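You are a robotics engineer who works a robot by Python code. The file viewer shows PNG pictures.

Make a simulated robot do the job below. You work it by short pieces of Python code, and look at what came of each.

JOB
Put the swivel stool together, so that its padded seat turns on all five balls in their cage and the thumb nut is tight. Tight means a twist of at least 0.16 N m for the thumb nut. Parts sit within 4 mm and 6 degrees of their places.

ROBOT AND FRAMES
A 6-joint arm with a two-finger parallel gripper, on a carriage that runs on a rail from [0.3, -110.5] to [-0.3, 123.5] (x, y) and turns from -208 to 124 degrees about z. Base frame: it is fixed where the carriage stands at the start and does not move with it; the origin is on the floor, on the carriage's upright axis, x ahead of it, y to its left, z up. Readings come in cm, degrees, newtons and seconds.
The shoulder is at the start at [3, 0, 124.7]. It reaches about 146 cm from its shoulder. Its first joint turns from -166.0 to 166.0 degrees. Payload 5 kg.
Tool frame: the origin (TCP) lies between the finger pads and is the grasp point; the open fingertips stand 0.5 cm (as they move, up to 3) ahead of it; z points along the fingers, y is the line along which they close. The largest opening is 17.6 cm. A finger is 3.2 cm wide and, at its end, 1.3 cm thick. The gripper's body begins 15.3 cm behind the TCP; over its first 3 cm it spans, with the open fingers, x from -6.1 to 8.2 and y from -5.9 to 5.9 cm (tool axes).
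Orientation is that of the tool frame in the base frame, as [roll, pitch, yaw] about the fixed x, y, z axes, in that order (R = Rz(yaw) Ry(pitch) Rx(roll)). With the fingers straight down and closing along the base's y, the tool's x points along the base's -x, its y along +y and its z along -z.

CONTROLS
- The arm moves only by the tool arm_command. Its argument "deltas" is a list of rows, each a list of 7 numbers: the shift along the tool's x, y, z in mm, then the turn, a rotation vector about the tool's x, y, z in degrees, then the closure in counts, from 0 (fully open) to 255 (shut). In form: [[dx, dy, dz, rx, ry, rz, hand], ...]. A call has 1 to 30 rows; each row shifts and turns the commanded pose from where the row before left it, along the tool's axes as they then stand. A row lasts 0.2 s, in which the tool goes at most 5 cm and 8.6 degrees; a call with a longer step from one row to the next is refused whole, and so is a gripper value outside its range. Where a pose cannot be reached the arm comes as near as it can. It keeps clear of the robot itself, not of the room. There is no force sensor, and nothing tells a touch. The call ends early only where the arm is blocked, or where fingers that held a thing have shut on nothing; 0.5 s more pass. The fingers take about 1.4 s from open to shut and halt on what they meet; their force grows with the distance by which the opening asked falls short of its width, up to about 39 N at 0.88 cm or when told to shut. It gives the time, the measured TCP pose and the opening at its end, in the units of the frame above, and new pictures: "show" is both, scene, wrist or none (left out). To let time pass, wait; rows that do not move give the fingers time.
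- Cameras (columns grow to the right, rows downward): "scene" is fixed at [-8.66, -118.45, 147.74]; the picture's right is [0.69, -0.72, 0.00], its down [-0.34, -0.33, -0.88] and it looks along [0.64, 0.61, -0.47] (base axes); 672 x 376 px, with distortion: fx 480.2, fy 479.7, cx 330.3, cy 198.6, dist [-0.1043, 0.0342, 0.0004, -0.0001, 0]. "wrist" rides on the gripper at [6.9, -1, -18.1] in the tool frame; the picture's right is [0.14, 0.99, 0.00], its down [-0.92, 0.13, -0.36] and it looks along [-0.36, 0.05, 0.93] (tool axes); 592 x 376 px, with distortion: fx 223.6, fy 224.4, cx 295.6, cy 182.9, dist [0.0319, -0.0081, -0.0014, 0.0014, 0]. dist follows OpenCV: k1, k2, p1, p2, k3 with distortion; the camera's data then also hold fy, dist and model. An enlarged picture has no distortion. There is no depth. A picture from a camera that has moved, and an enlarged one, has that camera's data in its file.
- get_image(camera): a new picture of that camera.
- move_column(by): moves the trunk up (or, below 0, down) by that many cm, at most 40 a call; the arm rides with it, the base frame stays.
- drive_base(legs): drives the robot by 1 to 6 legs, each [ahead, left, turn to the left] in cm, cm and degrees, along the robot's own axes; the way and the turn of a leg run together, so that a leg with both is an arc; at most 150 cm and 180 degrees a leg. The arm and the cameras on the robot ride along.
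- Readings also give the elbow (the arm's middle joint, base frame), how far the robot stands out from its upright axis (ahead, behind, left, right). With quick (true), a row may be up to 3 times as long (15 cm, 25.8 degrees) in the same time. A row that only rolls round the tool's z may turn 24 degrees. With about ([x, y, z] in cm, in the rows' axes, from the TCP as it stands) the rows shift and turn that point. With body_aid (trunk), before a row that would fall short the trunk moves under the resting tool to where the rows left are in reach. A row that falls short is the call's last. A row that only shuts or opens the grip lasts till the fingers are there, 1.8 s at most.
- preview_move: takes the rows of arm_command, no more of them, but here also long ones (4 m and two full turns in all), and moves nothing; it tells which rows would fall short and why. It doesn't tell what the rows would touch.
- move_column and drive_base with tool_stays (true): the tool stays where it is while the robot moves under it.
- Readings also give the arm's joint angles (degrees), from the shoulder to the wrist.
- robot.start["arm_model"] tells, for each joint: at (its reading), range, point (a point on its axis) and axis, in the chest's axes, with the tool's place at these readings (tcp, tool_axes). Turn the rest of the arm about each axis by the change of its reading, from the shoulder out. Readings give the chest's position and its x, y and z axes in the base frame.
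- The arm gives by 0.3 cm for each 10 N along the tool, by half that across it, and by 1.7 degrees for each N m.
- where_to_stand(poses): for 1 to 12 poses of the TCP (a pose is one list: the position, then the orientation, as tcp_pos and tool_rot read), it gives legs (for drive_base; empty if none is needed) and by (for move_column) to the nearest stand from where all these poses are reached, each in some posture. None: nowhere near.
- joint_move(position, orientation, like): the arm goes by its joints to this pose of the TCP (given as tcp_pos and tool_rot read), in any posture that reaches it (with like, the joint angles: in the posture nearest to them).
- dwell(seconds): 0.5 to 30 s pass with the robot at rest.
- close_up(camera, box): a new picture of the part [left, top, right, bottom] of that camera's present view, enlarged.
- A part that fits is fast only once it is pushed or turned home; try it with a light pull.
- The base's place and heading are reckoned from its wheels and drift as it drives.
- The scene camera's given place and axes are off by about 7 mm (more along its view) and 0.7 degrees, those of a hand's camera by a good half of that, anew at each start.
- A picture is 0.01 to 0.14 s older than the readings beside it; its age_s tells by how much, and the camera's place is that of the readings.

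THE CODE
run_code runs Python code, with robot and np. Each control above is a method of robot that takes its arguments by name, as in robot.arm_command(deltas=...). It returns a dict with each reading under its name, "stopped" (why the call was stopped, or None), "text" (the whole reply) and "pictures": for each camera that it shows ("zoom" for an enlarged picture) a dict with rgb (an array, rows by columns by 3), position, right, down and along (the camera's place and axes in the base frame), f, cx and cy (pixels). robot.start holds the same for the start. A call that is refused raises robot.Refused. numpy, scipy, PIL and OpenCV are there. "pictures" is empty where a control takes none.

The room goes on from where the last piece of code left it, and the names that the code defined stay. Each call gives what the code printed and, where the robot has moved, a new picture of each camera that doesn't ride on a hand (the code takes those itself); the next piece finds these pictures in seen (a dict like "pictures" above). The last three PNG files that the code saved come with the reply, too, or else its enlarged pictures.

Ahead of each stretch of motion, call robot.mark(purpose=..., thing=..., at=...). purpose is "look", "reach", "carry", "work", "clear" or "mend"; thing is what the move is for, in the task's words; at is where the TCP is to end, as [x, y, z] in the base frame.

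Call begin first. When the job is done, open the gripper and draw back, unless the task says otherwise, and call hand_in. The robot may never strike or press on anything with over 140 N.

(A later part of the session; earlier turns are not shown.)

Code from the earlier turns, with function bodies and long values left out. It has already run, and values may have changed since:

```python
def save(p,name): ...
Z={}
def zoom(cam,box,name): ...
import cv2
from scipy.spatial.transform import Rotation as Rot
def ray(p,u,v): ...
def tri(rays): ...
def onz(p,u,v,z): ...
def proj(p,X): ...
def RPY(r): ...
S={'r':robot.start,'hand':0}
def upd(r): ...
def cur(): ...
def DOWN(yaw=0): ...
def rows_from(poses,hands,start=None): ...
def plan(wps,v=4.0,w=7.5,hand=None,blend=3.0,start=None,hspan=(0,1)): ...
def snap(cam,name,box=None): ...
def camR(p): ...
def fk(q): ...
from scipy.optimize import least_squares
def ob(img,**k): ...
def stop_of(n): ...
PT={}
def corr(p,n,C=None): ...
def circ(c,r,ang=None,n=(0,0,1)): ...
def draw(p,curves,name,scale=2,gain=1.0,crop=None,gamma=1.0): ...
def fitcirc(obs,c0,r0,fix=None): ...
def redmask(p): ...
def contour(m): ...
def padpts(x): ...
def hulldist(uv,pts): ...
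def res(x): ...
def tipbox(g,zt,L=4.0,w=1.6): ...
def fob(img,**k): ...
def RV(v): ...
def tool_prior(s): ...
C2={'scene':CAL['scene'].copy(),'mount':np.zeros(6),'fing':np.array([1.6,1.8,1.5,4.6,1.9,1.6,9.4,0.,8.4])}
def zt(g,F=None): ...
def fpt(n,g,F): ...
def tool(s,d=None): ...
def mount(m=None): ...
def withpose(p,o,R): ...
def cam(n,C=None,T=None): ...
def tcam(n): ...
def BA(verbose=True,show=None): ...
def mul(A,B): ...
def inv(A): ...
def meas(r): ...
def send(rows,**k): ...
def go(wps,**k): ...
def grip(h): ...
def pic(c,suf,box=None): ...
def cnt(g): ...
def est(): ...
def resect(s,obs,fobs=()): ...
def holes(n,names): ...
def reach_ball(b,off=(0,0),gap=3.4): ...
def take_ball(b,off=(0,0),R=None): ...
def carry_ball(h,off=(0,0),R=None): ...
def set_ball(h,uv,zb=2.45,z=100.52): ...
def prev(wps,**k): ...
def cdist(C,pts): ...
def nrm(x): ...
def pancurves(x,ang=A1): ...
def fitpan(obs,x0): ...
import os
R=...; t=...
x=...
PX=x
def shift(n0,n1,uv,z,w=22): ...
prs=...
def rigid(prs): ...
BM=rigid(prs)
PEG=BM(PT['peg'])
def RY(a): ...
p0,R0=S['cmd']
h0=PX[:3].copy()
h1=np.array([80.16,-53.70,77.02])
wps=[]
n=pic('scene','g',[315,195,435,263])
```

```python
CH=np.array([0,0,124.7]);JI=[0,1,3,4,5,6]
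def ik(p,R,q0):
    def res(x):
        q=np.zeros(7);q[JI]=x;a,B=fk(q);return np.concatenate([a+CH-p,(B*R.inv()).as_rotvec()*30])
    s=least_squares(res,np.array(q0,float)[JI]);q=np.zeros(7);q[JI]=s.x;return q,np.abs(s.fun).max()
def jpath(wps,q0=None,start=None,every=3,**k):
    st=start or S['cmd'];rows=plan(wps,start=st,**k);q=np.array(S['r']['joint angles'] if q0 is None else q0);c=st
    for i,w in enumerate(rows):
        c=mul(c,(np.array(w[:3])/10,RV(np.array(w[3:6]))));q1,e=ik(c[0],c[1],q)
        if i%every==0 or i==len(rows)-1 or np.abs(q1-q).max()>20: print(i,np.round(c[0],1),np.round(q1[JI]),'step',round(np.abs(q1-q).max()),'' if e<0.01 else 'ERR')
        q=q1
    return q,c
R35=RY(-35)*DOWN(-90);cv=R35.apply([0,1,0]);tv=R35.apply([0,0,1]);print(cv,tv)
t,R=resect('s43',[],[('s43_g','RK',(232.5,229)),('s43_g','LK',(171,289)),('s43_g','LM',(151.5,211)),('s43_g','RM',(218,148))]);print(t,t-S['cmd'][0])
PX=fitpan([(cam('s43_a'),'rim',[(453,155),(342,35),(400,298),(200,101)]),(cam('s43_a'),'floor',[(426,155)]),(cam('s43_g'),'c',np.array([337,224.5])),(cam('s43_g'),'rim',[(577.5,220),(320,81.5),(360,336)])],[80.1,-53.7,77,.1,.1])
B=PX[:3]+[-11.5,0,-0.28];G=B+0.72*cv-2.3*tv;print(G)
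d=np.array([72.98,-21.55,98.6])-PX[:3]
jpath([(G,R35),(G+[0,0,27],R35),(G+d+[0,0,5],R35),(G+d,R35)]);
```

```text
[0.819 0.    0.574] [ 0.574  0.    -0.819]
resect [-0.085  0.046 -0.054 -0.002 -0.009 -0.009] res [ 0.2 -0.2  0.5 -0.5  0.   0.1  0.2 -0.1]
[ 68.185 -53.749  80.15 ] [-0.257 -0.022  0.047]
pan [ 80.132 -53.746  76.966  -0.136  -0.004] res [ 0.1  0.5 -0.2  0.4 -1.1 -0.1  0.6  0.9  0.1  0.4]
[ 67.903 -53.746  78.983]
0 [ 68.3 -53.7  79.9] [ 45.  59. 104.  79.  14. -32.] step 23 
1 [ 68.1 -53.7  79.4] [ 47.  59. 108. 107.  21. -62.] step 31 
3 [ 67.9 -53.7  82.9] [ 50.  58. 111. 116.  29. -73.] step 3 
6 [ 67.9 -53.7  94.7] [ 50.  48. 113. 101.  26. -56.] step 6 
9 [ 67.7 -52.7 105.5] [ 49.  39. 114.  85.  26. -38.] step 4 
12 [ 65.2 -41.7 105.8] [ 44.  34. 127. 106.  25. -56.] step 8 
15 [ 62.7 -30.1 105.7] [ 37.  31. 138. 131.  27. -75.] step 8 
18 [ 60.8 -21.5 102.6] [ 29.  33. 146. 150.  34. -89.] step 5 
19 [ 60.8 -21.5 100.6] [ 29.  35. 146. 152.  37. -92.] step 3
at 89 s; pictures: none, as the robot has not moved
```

```python
Gc=G+[0.15,0,0.0]
robot.mark(purpose='mend',thing='seat pan',at=list(G))
grip(int(cnt(2.4)))
go([(Gc,R35)],v=0.8,w=3.0)
n=pic('scene','g',[315,205,415,261]);t,R=tool(S['s']);g=S['r']['finger_gap']
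draw(cam(n),list(pancurves(PX,np.arange(0,360,3)).values())+[t+R.apply([fpt(k,g,C2['fing']) for k in('RK','LK','LM','RM','Lb','Rb')])],'b.png',gamma=.45);
```

```text
s44 t 91.0 tcp [68.28, -53.78, 80.23] [163.7, 0.0, 90.1] gap 2.37 err [-0.16 -0.05  0.13] [-0.   0.1  0.1] q [43.8, 58.3, 0.0, 102.1, 56.1, 13.4, -8.0]
s45 t 93.0 tcp [67.91, -53.73, 79.12] [145.2, 0.0, 89.8] gap 2.37 err [-0.14  0.02  0.14] [ 0.   0.2 -0.2] q [49.5, 61.0, 0.0, 110.3, 119.4, 29.8, -76.7]
at 93 s; pictures: scene, s45_g.png, b.png
```

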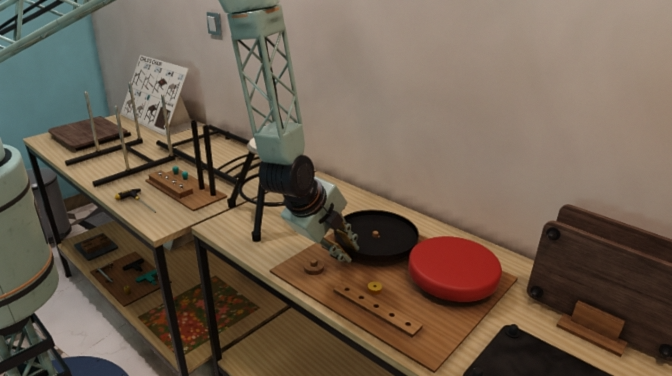

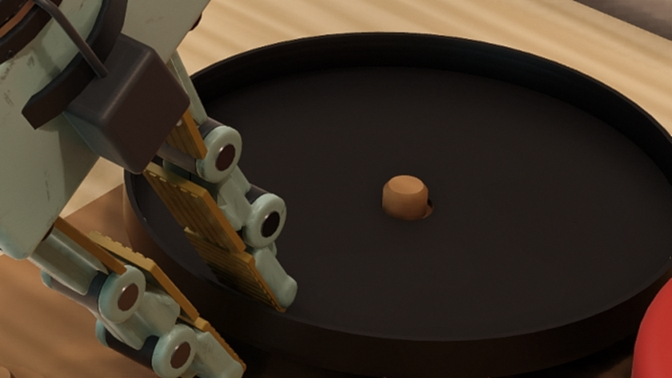

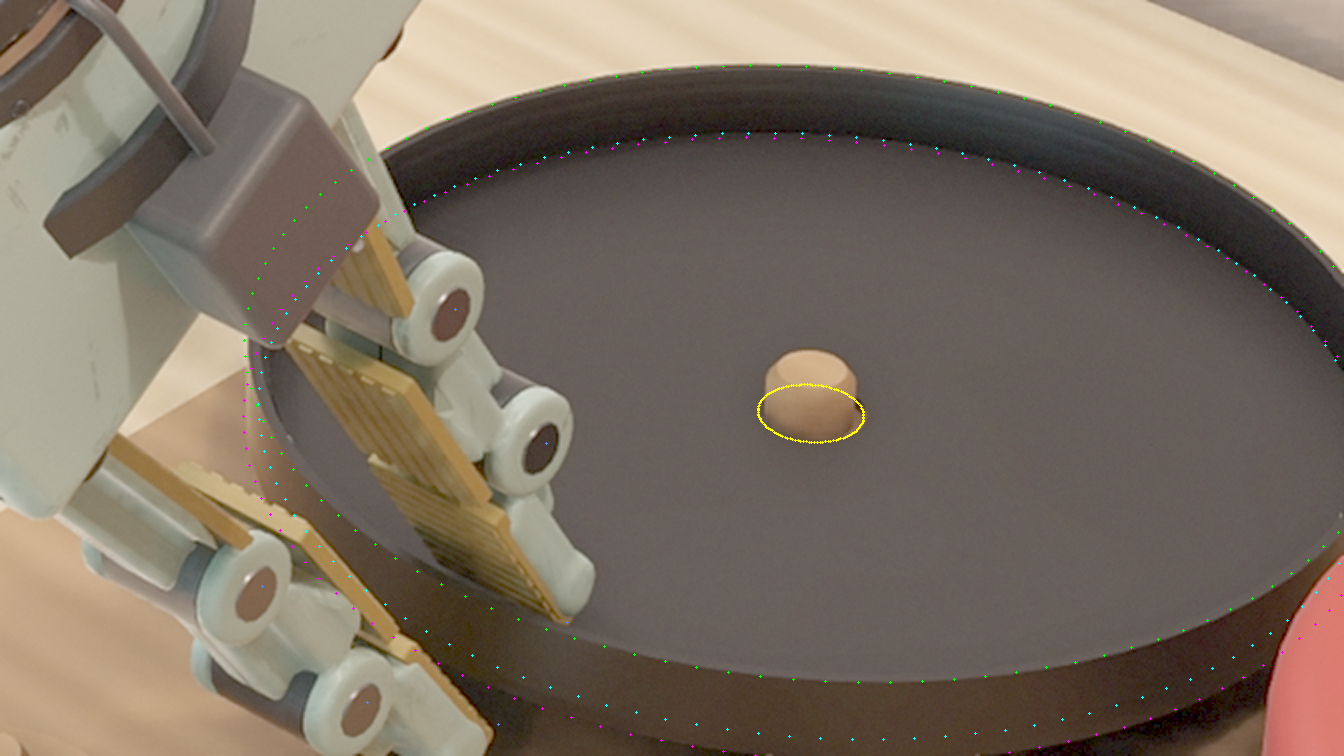

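```python
go([(Gc+[0.05,0,-0.17],R35)],v=0.8,hand=cnt(1.9))
grip(255)
n=pic('scene','g',[315,195,435,263]);draw(cam(n),pancurves(PX,np.arange(0,360,5)).values(),'a.png',gamma=.45)
p=S['cmd'][0]
robot.mark(purpose='carry',thing='seat pan',at=[61.2,-24.7,100.6])
go([(p+[0,0,2.6],R35)],v=0.6)
n=pic('wrist','a',[225,40,565,260]);draw(cam(n),[],'b.png',gamma=.45);os.remove(n+'.png')
n=pic('scene','g',[315,190,435,258]);draw(cam(n),[],'c.png',gamma=.45);os.remove(n+'.png')
```

```text
s46 t 93.7 tcp [68.08, -53.85, 78.95] [145.0, 0.1, 89.8] gap 1.99 err [-0.02 -0.1   0.14] [-0.1  0.  -0.2] q [49.5, 61.2, 0.0, 110.1, 119.4, 30.0, -76.7]
s47 t 94.5 tcp [67.89, -53.89, 79.21] [144.4, 0.1, 89.8] gap 1.28 err [-0.21 -0.14  0.4 ] [-0.1 -0.6 -0.2] q [49.7, 61.2, 0.0, 110.4, 120.0, 30.7, -77.6]
s48 t 96.3 tcp [68.07, -53.7, 81.51] [144.9, 0.0, 89.9] gap 1.31 err [-0.03  0.05  0.1 ] [-0.  -0.1 -0.1] q [49.4, 58.9, 0.0, 111.0, 117.3, 29.3, -74.2]
at 96 s; pictures: scene, a.png, b.png, c.png
```

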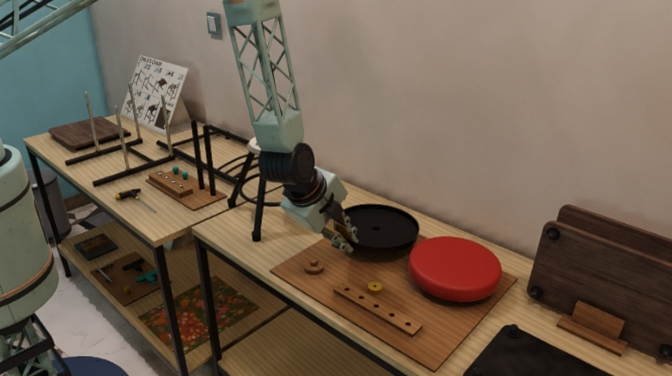

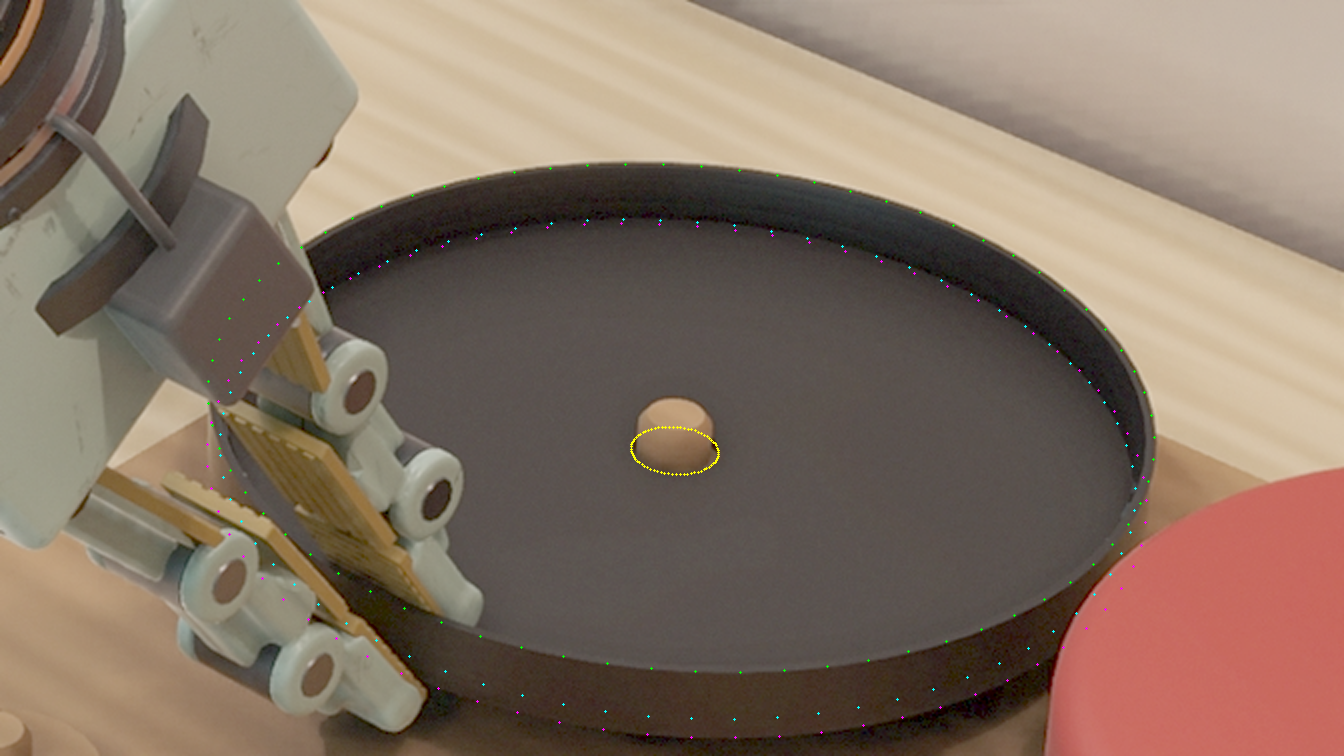

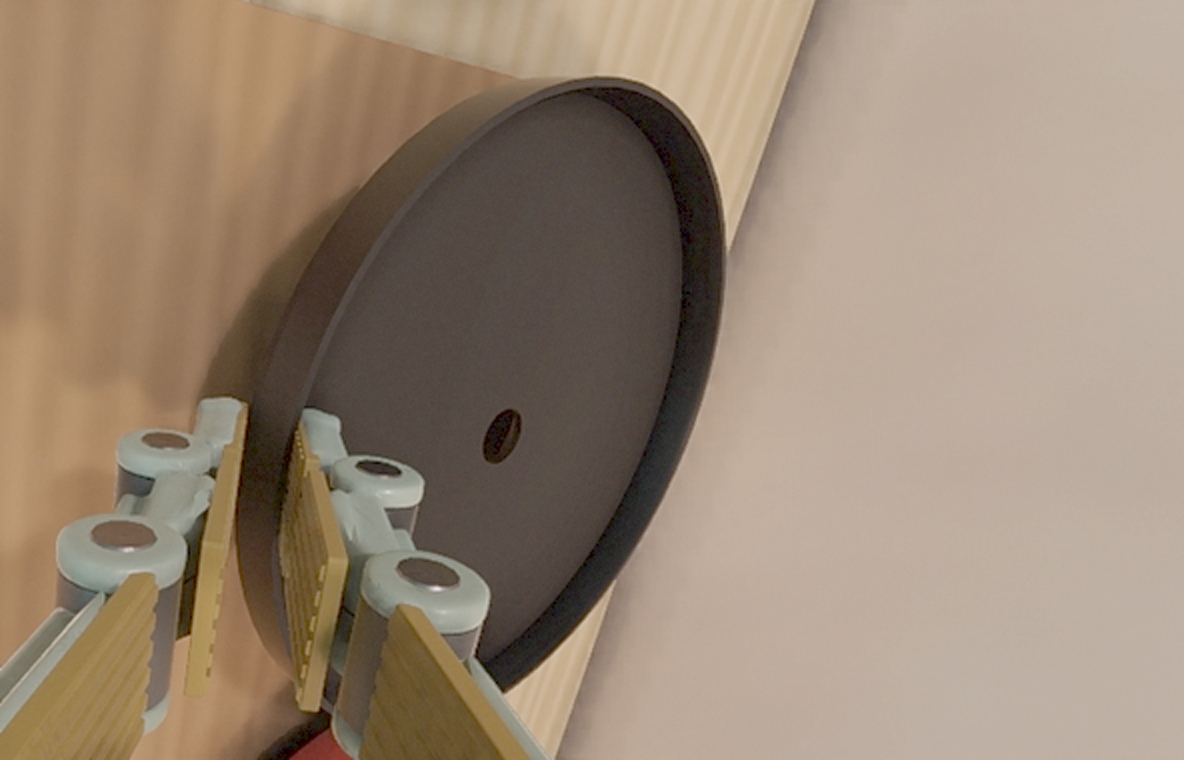

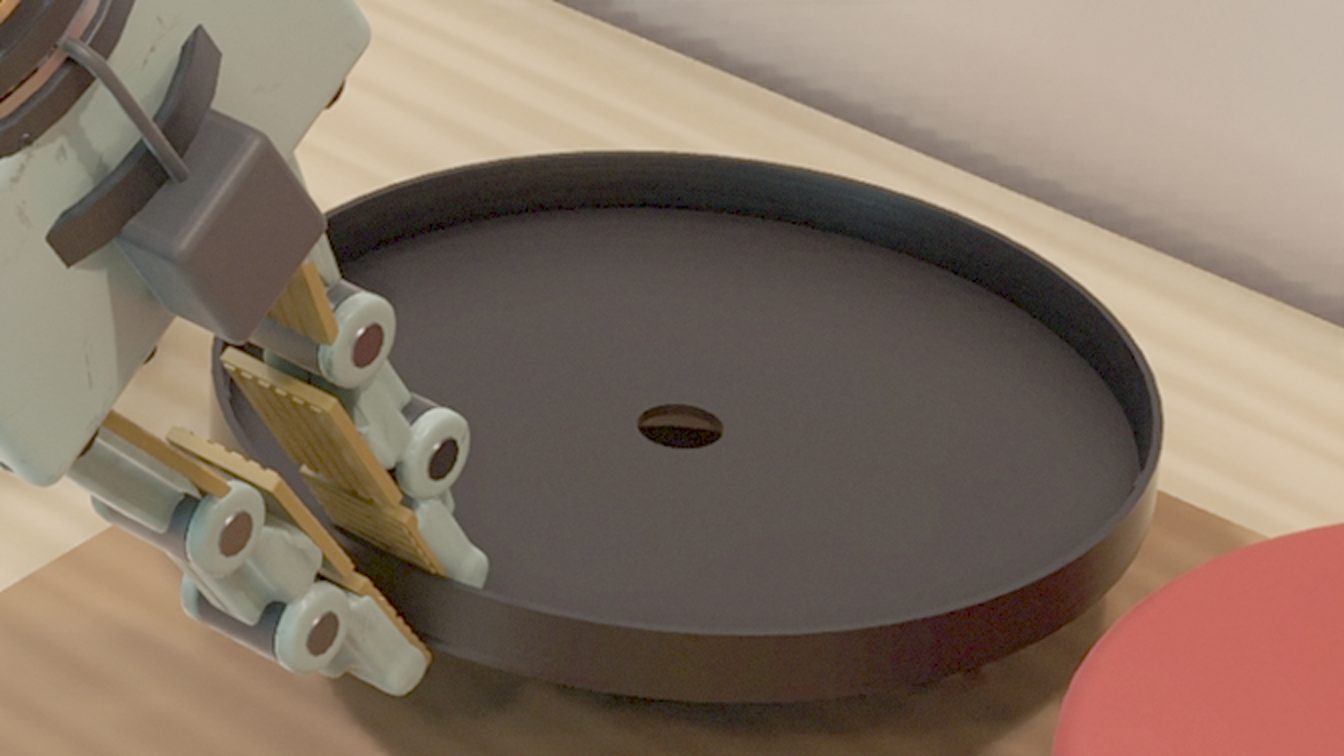

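```python
t,R=resect('s48',[],[('s48_g','RK',(221.5,229.5)),('s48_g','LK',(161,316.5)),('s48_g','LM',(117.5,267)),('s48_g','RM',(183.5,172.5))])
PX=fitpan([(cam('s48_a'),'rim',[(363,130),(303,38),(308,290),(200,104)]),(cam('s48_a'),'floor',[(341,135)]),(cam('s48_a'),'c',np.array([251,217.8])),(cam('s48_g'),'c',np.array([340,212.8])),(cam('s48_g'),'rim',[(581.5,210),(320,75),(370,317.5)])],[80.1,-53.7,79,.1,.1])
PANT=mul(inv((t,R)),(PX[:3],RV(np.array([PX[3],PX[4],0]))));print(PANT[0])
def RZ(a): return Rot.from_euler('z',a,degrees=True)
ST0=PT['stud']
def tool_for(c,yaw=15): return mul((np.array(c,float),RZ(yaw)),inv(PANT))
T1=tool_for([ST0[0],ST0[1],104.5]);T2=tool_for([ST0[0],ST0[1],101.8]);print(T2[0],T2[1].as_euler('xyz',degrees=True))
assert abs(PX[4])<6
p=S['cmd'][0]
robot.mark(purpose='carry',thing='seat pan',at=list(tool_for([ST0[0],ST0[1],98.6])[0]))
go([([p[0],p[1],T1[0][2]],R35),T1,T2],v=2.6,w=4,blend=8)
n=pic('wrist','a',[225,40,565,260]);draw(cam(n),[],'b.png',gamma=.45);os.remove(n+'.png')
n=pic('scene','g',[215,108,335,176]);draw(cam(n),[],'c.png',gamma=.45);os.remove(n+'.png')
```

```text
resect [-0.104  0.075 -0.054 -0.006 -0.012 -0.016] res [ 0.4 -0.7  0.2  0.2  0.1  0.2  0.5 -0.4]
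pan [ 80.213 -53.701  79.23   -0.036   1.347] res [ 0.4 -0.2  0.8 -0.5 -0.1 -0.8  0.1  0.3 -0.2 -0.3 -1.1  0.4]
[-0.015  8.75   8.868]
[ 61.086 -24.704 103.75 ] [143.625  -0.057 104.897]
s49 t 101.5 tcp [61.18, -24.56, 103.76] [143.7, 0.4, 104.6] gap 1.31 err [0.09 0.14 0.01] [-0.5 -0.  -0.3] q [37.1, 32.9, 0.0, 140.6, 120.8, 32.5, -81.1]
at 101 s; pictures: scene, b.png, c.png
```

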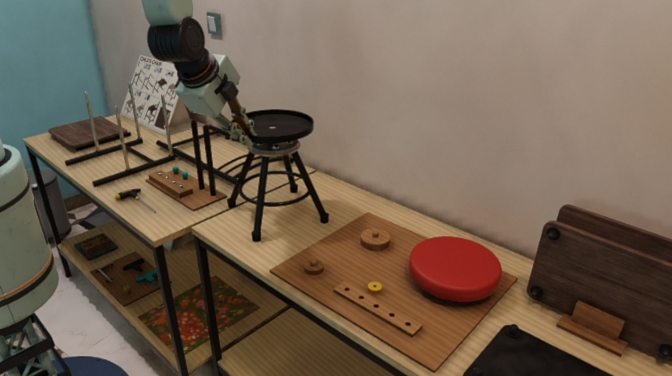

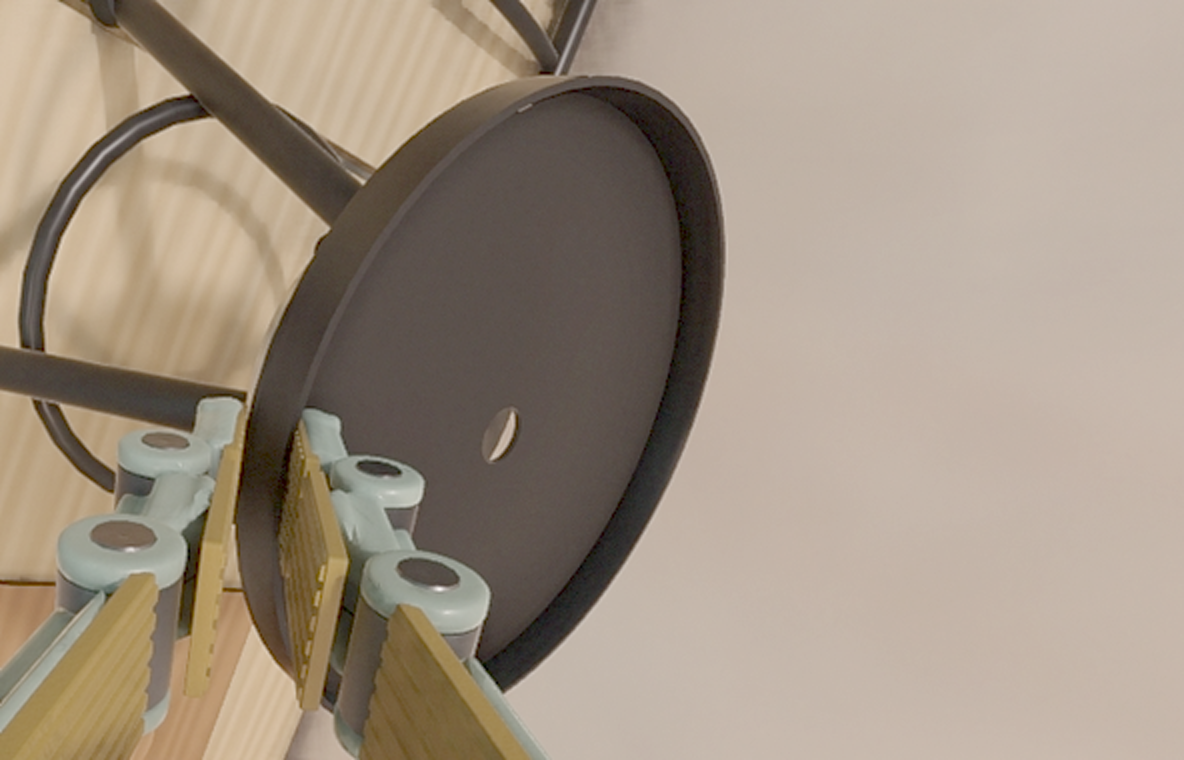

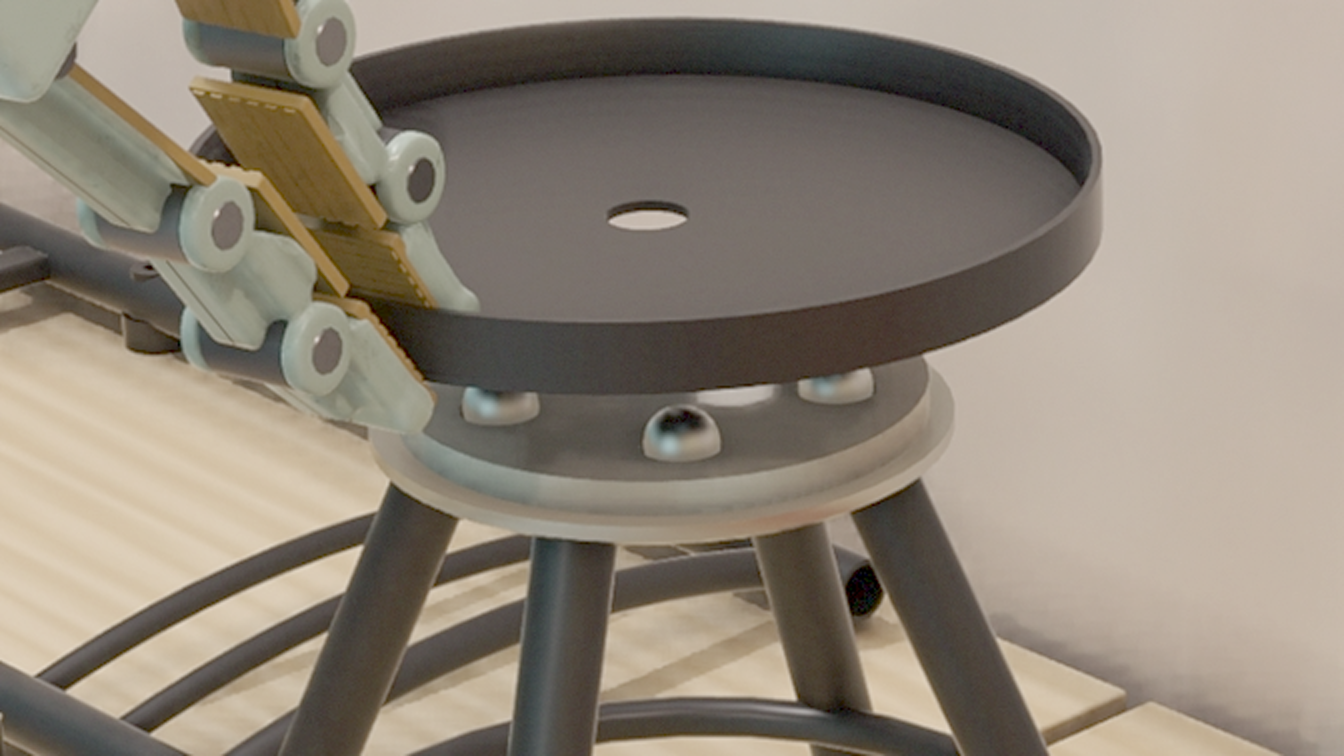

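```python
t,R=resect('s49',[],[('s49_g','RK',(210.5,89.5)),('s49_g','LK',(163.5,175.5)),('s49_g','LM',(113.5,112.5)),('s49_g','RM',(165.5,20))])
PX=fitpan([(cam('s49_a'),'rim',[(363,130),(303,38),(308,290),(200,104)]),(cam('s49_a'),'floor',[(341,135)]),(cam('s49_a'),'c',np.array([250.5,217.3])),(cam('s49_g'),'c',np.array([323.7,107.3])),(cam('s49_g'),'rim',[(551,78),(335,8),(320,163)])],[73,-21.5,101.8,.1,.1])
def fixpan(PX,target):
    Q=RV(np.array([-PX[3],-PX[4],0]));p,R=S['cmd'];return np.array(target)+Q.apply(p-PX[:3]),Q*R
T=fixpan(PX,[ST0[0],ST0[1],99.35]);print(T[0]-S['cmd'][0]);assert np.abs((T[0]-S['cmd'][0])[:2]).max()<.6
go([T],v=0.8)
n=pic('wrist','a',[340,148,400,186]);draw(cam(n),[],'b.png',gamma=.45);os.remove(n+'.png')
n=pic('scene','g',[215,108,335,176]);draw(cam(n),[],'c.png',gamma=.45);os.remove(n+'.png')
n=pic('scene','h',[253,125,293,148]);draw(cam(n),[],'d.png',gamma=.45,scale=1);os.remove(n+'.png')
```

```text
resect [-0.126  0.067 -0.063 -0.006 -0.016 -0.013] res [ 0.6 -0.4  0.3 -0.2  0.2  0.1  0.4 -0.3]
pan [ 72.913 -21.391 101.678  -0.031   0.041] res [ 0.  -0.6  1.8 -0.6 -0.4 -0.5  0.1  0.3  0.1 -0.5 -1.   1. ]
[ 0.065 -0.164 -2.339]
s50 t 102.5 tcp [60.99, -24.87, 101.45] [143.7, 0.0, 104.5] gap 1.31 err [-0.16 -0.    0.04] [-0.1  0.1 -0.4] q [37.4, 35.5, 0.0, 140.6, 123.4, 34.0, -84.4]
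at 103 s; pictures: scene, b.png, c.png, d.png
```

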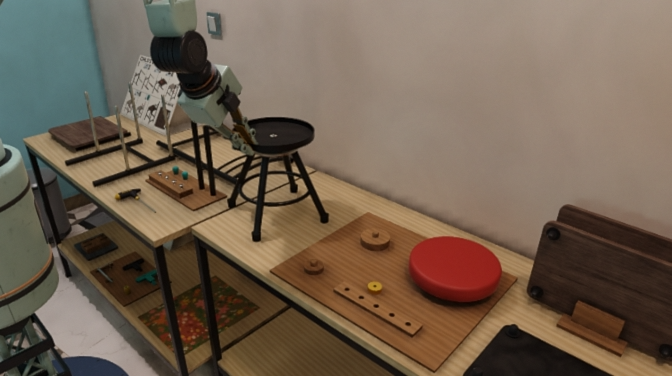

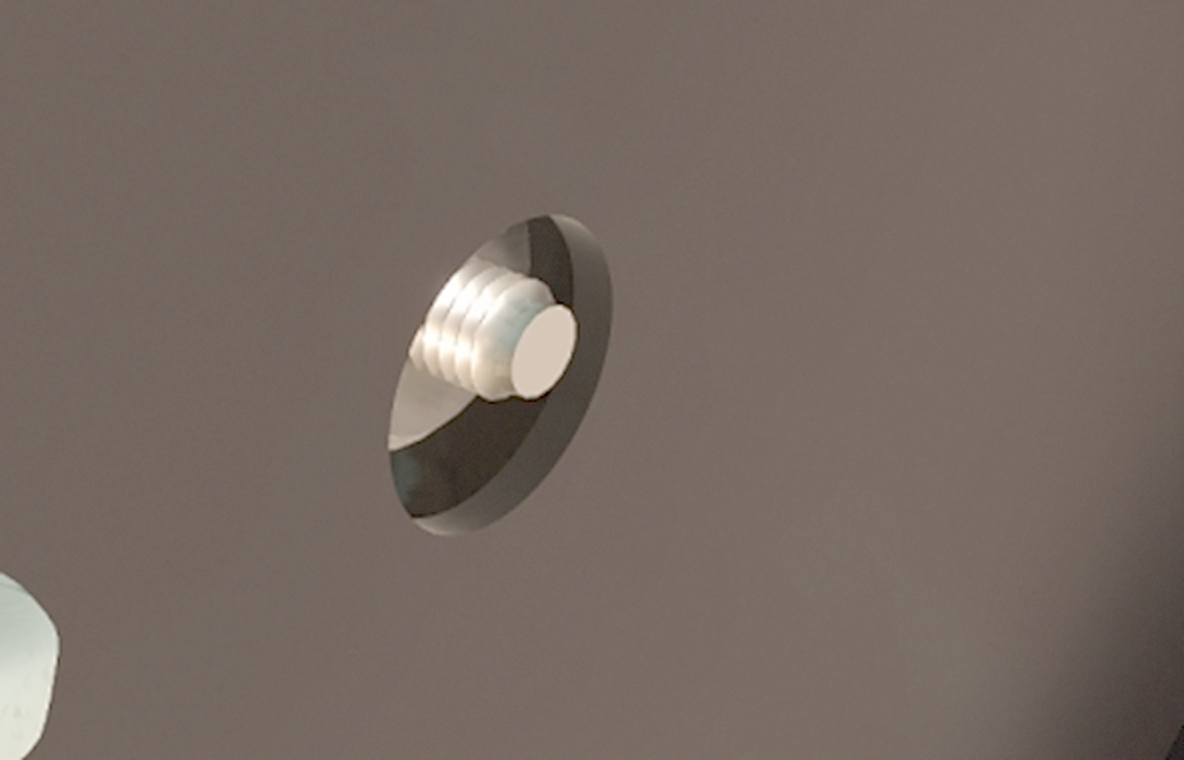

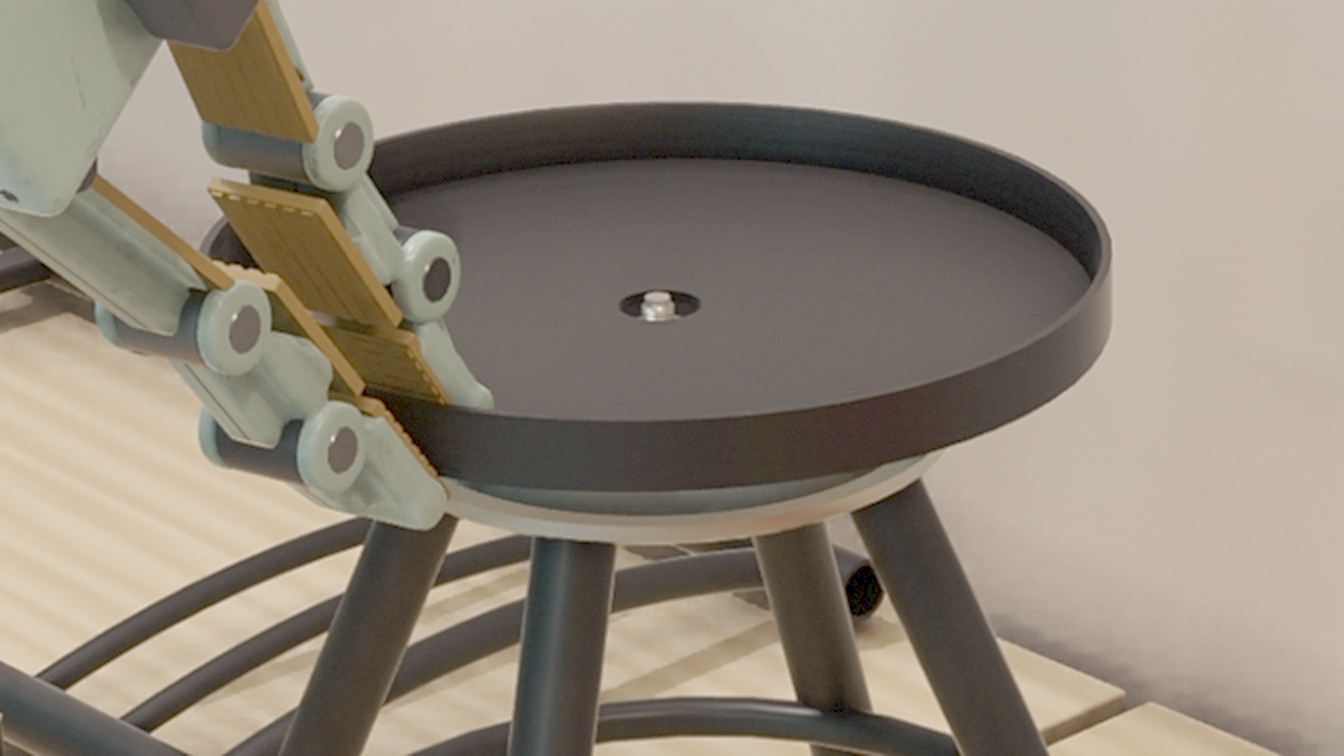

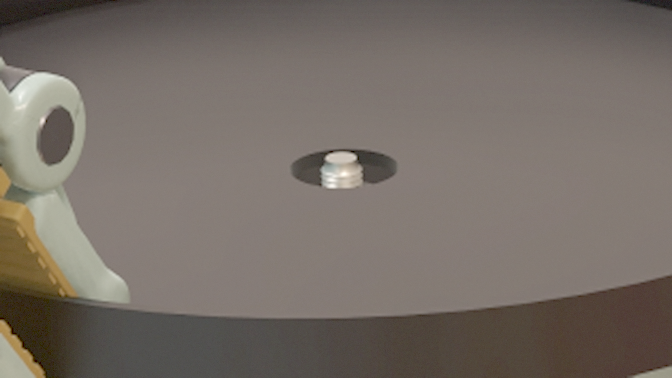

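```python
t,R=resect('s50',[('s50_a','stud',(271.7,175.3))],[('s50_g','RK',(218.5,139)),('s50_g','LK',(171,225.5)),('s50_g','LM',(122,164)),('s50_g','RM',(174,73))])
a,_=tri([ray(cam('s50_a'),271.7,175.3),ray(cam('s50_h'),341,157.3)]);b,_2=tri([ray(cam('s50_a'),250.5,187),ray(cam('s50_h'),344,168.3)])
print(a,b,a-b,_,_2)
d=a-b;assert np.abs(d[:2]).max()<.4
p,Q=S['cmd'];dz=98.58-(ST0[2]-d[2])
go([(p+[d[0],d[1],-0.25],Q),(p+[d[0],d[1],dz],Q)],v=0.25,blend=0)
n=pic('wrist','a',[340,148,400,186]);draw(cam(n),[],'b.png',gamma=.45,scale=1);os.remove(n+'.png')
n=pic('scene','g',[215,108,335,176]);draw(cam(n),pancurves([ST0[0],ST0[1],98.6,0,0],np.arange(0,360,5)).values(),'c.png',gamma=.45);os.remove(n+'.png')
n=pic('scene','h',[253,125,293,148]);draw(cam(n),[],'d.png',gamma=.45,scale=1);os.remove(n+'.png')
```

```text
resect [-0.122 -0.06  -0.144 -0.057  0.151 -0.015] res [-0.4 -0.1 -0.1  0.5 -0.2  0.2 -0.2  0.9  0.3 -0.3]
[ 72.951 -21.552  99.502] [ 72.82  -21.78   99.369] [0.13  0.228 0.133] [0.03, 0.03] [0.03, 0.03]
s51 t 103.8 tcp [61.17, -24.6, 100.74] [143.7, 0.1, 104.6] gap 1.31 err [-0.11  0.04  0.06] [-0.2  0.1 -0.3] q [37.1, 36.2, 0.0, 140.6, 124.7, 34.3, -85.5]
at 104 s; pictures: scene, b.png, c.png, d.png
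```

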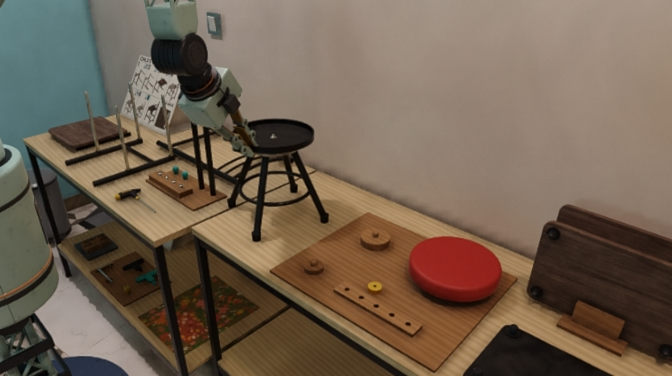

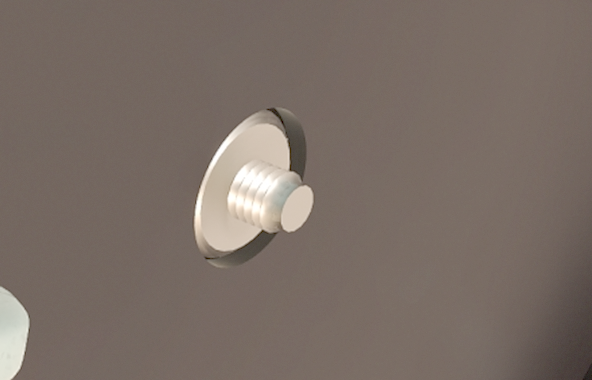

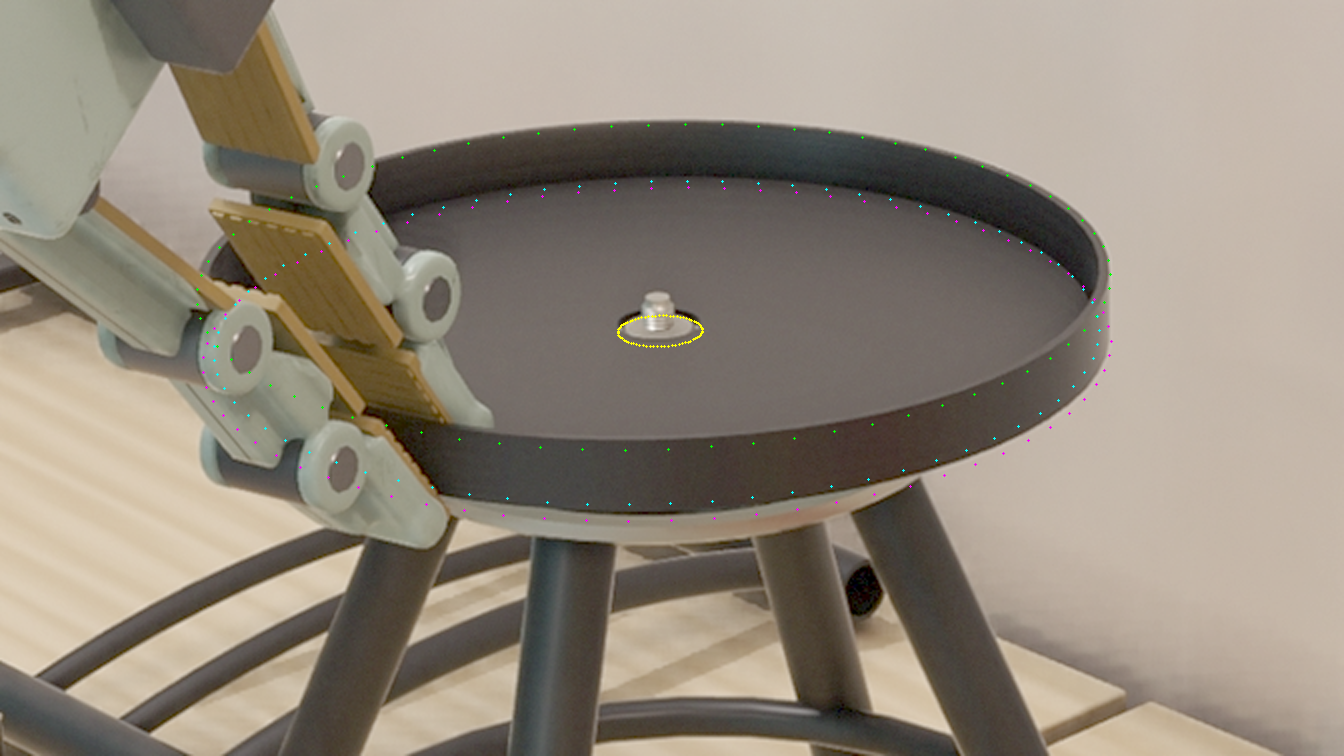

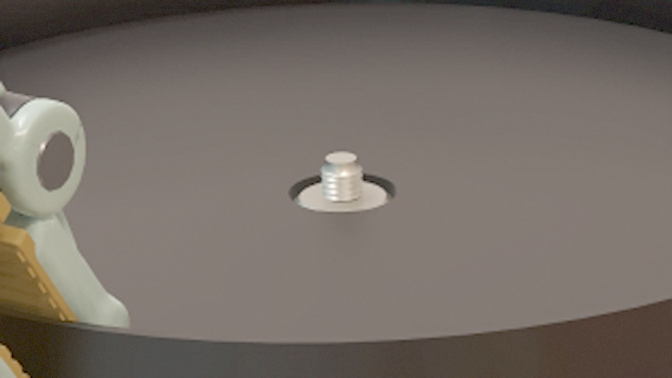

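```python
p,Q=S['cmd']
go([(p+[0.02,0,-0.22],Q)],v=0.25)
robot.mark(purpose='clear',thing='seat pan',at=list(p-Q.apply([0,0,5])))
grip(int(cnt(3.2)))
n=pic('wrist','a',[340,148,400,186]);draw(cam(n),[],'b.png',gamma=.45,scale=1);os.remove(n+'.png')
n=pic('scene','g',[215,108,335,176]);draw(cam(n),pancurves([ST0[0],ST0[1],98.55,0,0],np.arange(0,360,5)).values(),'c.png',gamma=.45);os.remove(n+'.png')
n=pic('scene','h',[253,125,293,148]);draw(cam(n),[],'d.png',gamma=.45,scale=1);os.remove(n+'.png')
```

```text
s52 t 104.3 tcp [61.14, -24.72, 100.64] [143.6, -0.1, 104.6] gap 1.31 err [-0.16 -0.08  0.18] [ 0.   0.  -0.3] q [37.2, 36.6, 0.0, 140.7, 125.2, 34.8, -86.2]
s53 t 105.0 tcp [61.16, -24.71, 100.66] [143.6, 0.0, 104.6] gap 3.19 err [-0.14 -0.07  0.2 ] [-0.1  0.  -0.3] q [37.1, 36.6, 0.0, 140.7, 125.2, 34.7, -86.1]
at 105 s; pictures: scene, b.png, c.png, d.png
```

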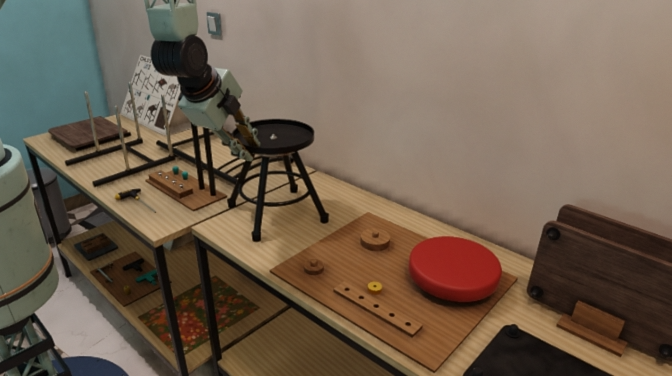

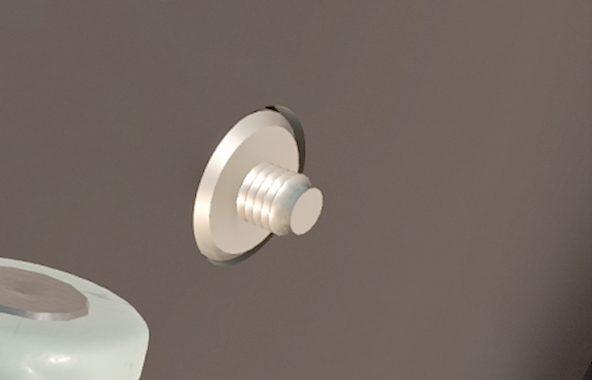

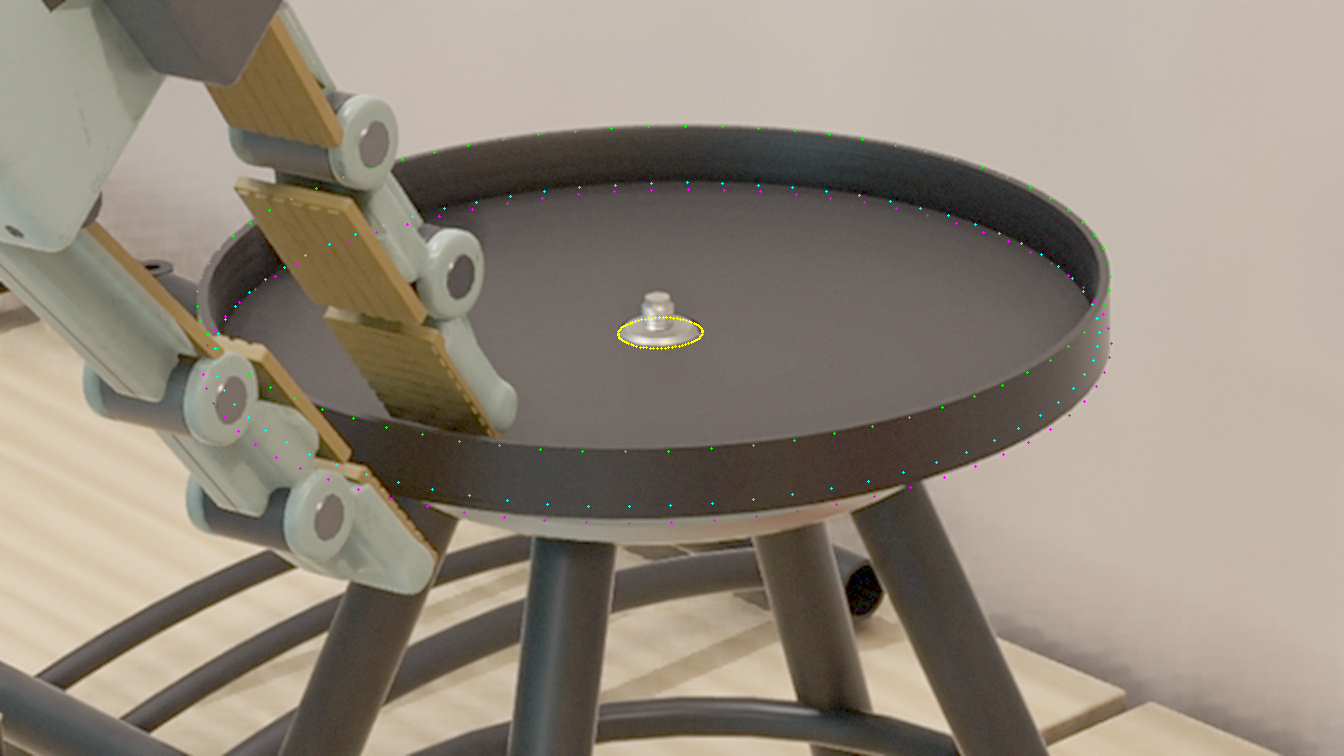

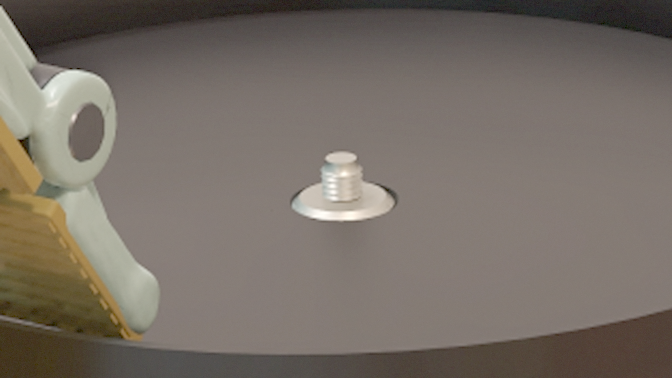

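```python
V=np.array([onz(cam('s15_n'),u,v,75.91) for u,v in [(234,45),(311,52),(380,95),(418,165),(418,240),(381,300),(317,330),(242,325),(176,284),(135,218),(131,144),(167,79)]])
c=V.mean(0);an=np.degrees(np.arctan2(V[:,1]-c[1],V[:,0]-c[0]));print(c,np.linalg.norm(V-c,axis=1).mean(),an%30)
print('hole',onz(cam('s15_n'),239,191,75.91)-onz(cam('s15_n'),313,191,75.91))
print('nut bottom',[onz(cam('s15_n'),338,35,z)-V[1] for z in(74.5,74.6,74.7)])
NUT=PT['nut']+[-0.44,-0.13,0];yawn=((an%30).mean()+0.6+15+15)%30-15;print(NUT,yawn)
p,Q=S['cmd'];tv=Q.apply([0,0,1])
Rm=RY(-12)*DOWN(-25)
WN=[(p-tv*6,Q),([NUT[0]-4,NUT[1]+8,99],Rm),([NUT[0],NUT[1],88],DOWN(yawn)),([NUT[0],NUT[1],81],DOWN(yawn))]
jpath(WN,blend=8,every=2);
```

```text
[ 64.578 -66.114  75.91 ] 1.7075729961436785 [18.065 18.524 18.533 18.567 18.37  18.464 18.592 18.271 18.33  18.488
 19.007 18.414]
hole [ 0.12  -0.853  0.   ]
nut bottom [array([ 0.016, -0.03 , -1.41 ]), array([-0.002, -0.007, -1.31 ]), array([-0.02 ,  0.016, -1.21 ])]
[ 64.132 -66.235  75.909] 4.068751923078381
0 [ 60.2 -24.9 102.1] [ 38.  35. 141. 122.  34. -84.] step 3 
2 [ 58.1 -29.3 104.6] [ 43.  32. 138. 105.  29. -76.] step 11 
4 [ 58.7 -37.1 103.1] [ 46.  34. 128.  80.  25. -65.] step 13 
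6 [ 59.2 -44.8 101.6] [ 47.  37. 119.  55.  24. -53.] step 12 
8 [ 59.8 -52.4 100. ] [ 49.  41. 110.  34.  25. -45.] step 10 
10 [ 60.8 -58.7  97.1] [ 49.  45. 102.  18.  27. -43.] step 7 
12 [ 62.5 -63.   92.5] [ 48.  52.  92.   8.  33. -47.] step 5 
14 [ 64.  -66.   86.8] [ 47.  59.  84.  -0.  37. -51.] step 3 
16 [ 64.1 -66.2  81. ] [ 47.  63.  83.   0.  35. -51.] step 1
at 105 s; pictures: none, as the robot has not moved
```

```python
robot.mark(purpose='reach',thing='thumb nut',at=[NUT[0],NUT[1],77.8])
go(WN,blend=8,hand=cnt(4.6),hspan=(0.2,0.6))
n=pic('wrist','a',[245,130,345,194]);pic('scene','g',[325,245,437,308]);
```

```text
s54 t 108.9 tcp [64.15, -66.25, 81.09] [179.9, 0.1, -176.0] gap 4.52 err [ 0.02 -0.01  0.09] [ 0.1 -0.1 -0.1] q [47.4, 62.6, 0.0, 82.7, 0.3, 34.7, -51.6]
at 109 s; pictures: scene, s54_a.png, s54_g.png
```

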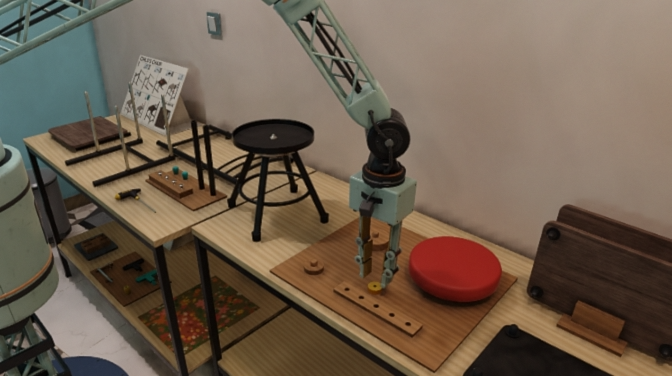

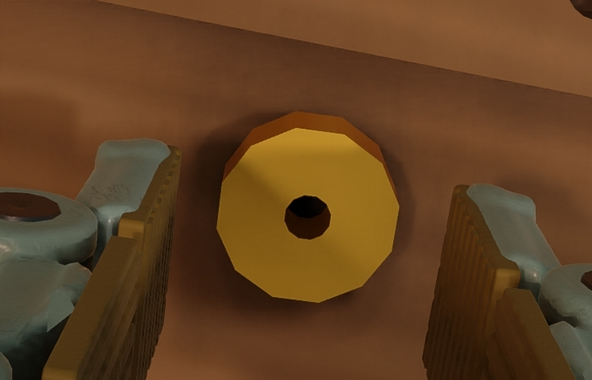

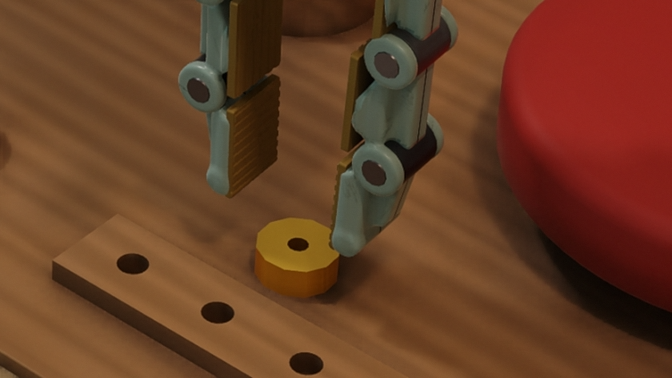

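```python
PT['nut2']=onz(cam('s54_g'),298,244.3,75.91);print(PT['nut2'])
t,R=resect('s54',[('s54_a','nut2',(307.5,217.5))],[('s54_g','Rk',(198.5,90.5)),('s54_g','Lk',(374,172.5)),('s54_g','Lm',(386.5,64.5))])
e=t-S['cmd'][0];print(e);pic('wrist','p',[60,170,330,341])
go([(np.array([*PT['nut2'][:2],77.8])-e,DOWN(yawn))],v=1.2)
n=pic('wrist','a',[245,150,345,214]);pic('scene','g',[325,245,437,308]);
def nutfit(n,z):
    im=Z[n]['rgb'].astype(float);m=((im[...,1]>0.62*im[...,0])&(im[...,2]<0.42*im[...,1])&(im[...,0]>95)).astype(np.uint8)
    cs,hi=cv2.findContours(m,cv2.RETR_CCOMP,cv2.CHAIN_APPROX_NONE);k=max(range(len(cs)),key=lambda i:cv2.contourArea(cs[i]))
    h=max([i for i in range(len(cs)) if hi[0][i][3]==k],key=lambda i:cv2.contourArea(cs[i]));M=cv2.moments(cs[h]);uv=(M['m10']/M['m00'],M['m01']/M['m00'])
    return uv,onz(tcam(n),*uv,z)
print(nutfit(n,est()[0][2]-75.91))
```

```text
[ 64.113 -66.238  75.91 ]
resect [-0.004 -0.054 -0.017  0.025  0.028  0.019] res [ 0.1 -0.1 -0.1 -0.  -0.7 -0.  -0.5 -0. ]
[-0.004 -0.058  0.08 ]
s55 t 110.1 tcp [64.04, -66.2, 77.72] [180.0, 0.1, -176.1] gap 4.52 err [-0.08 -0.02 -0.  ] [ 0.  -0.1 -0.2] q [47.4, 64.9, 0.0, 82.3, 0.3, 32.8, -51.6]
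((303.2409563732339, 165.30515447911813), array([-0.045, -0.03 ,  1.805]))
at 110 s; pictures: scene, s54_p.png, s55_a.png, s55_g.png
```

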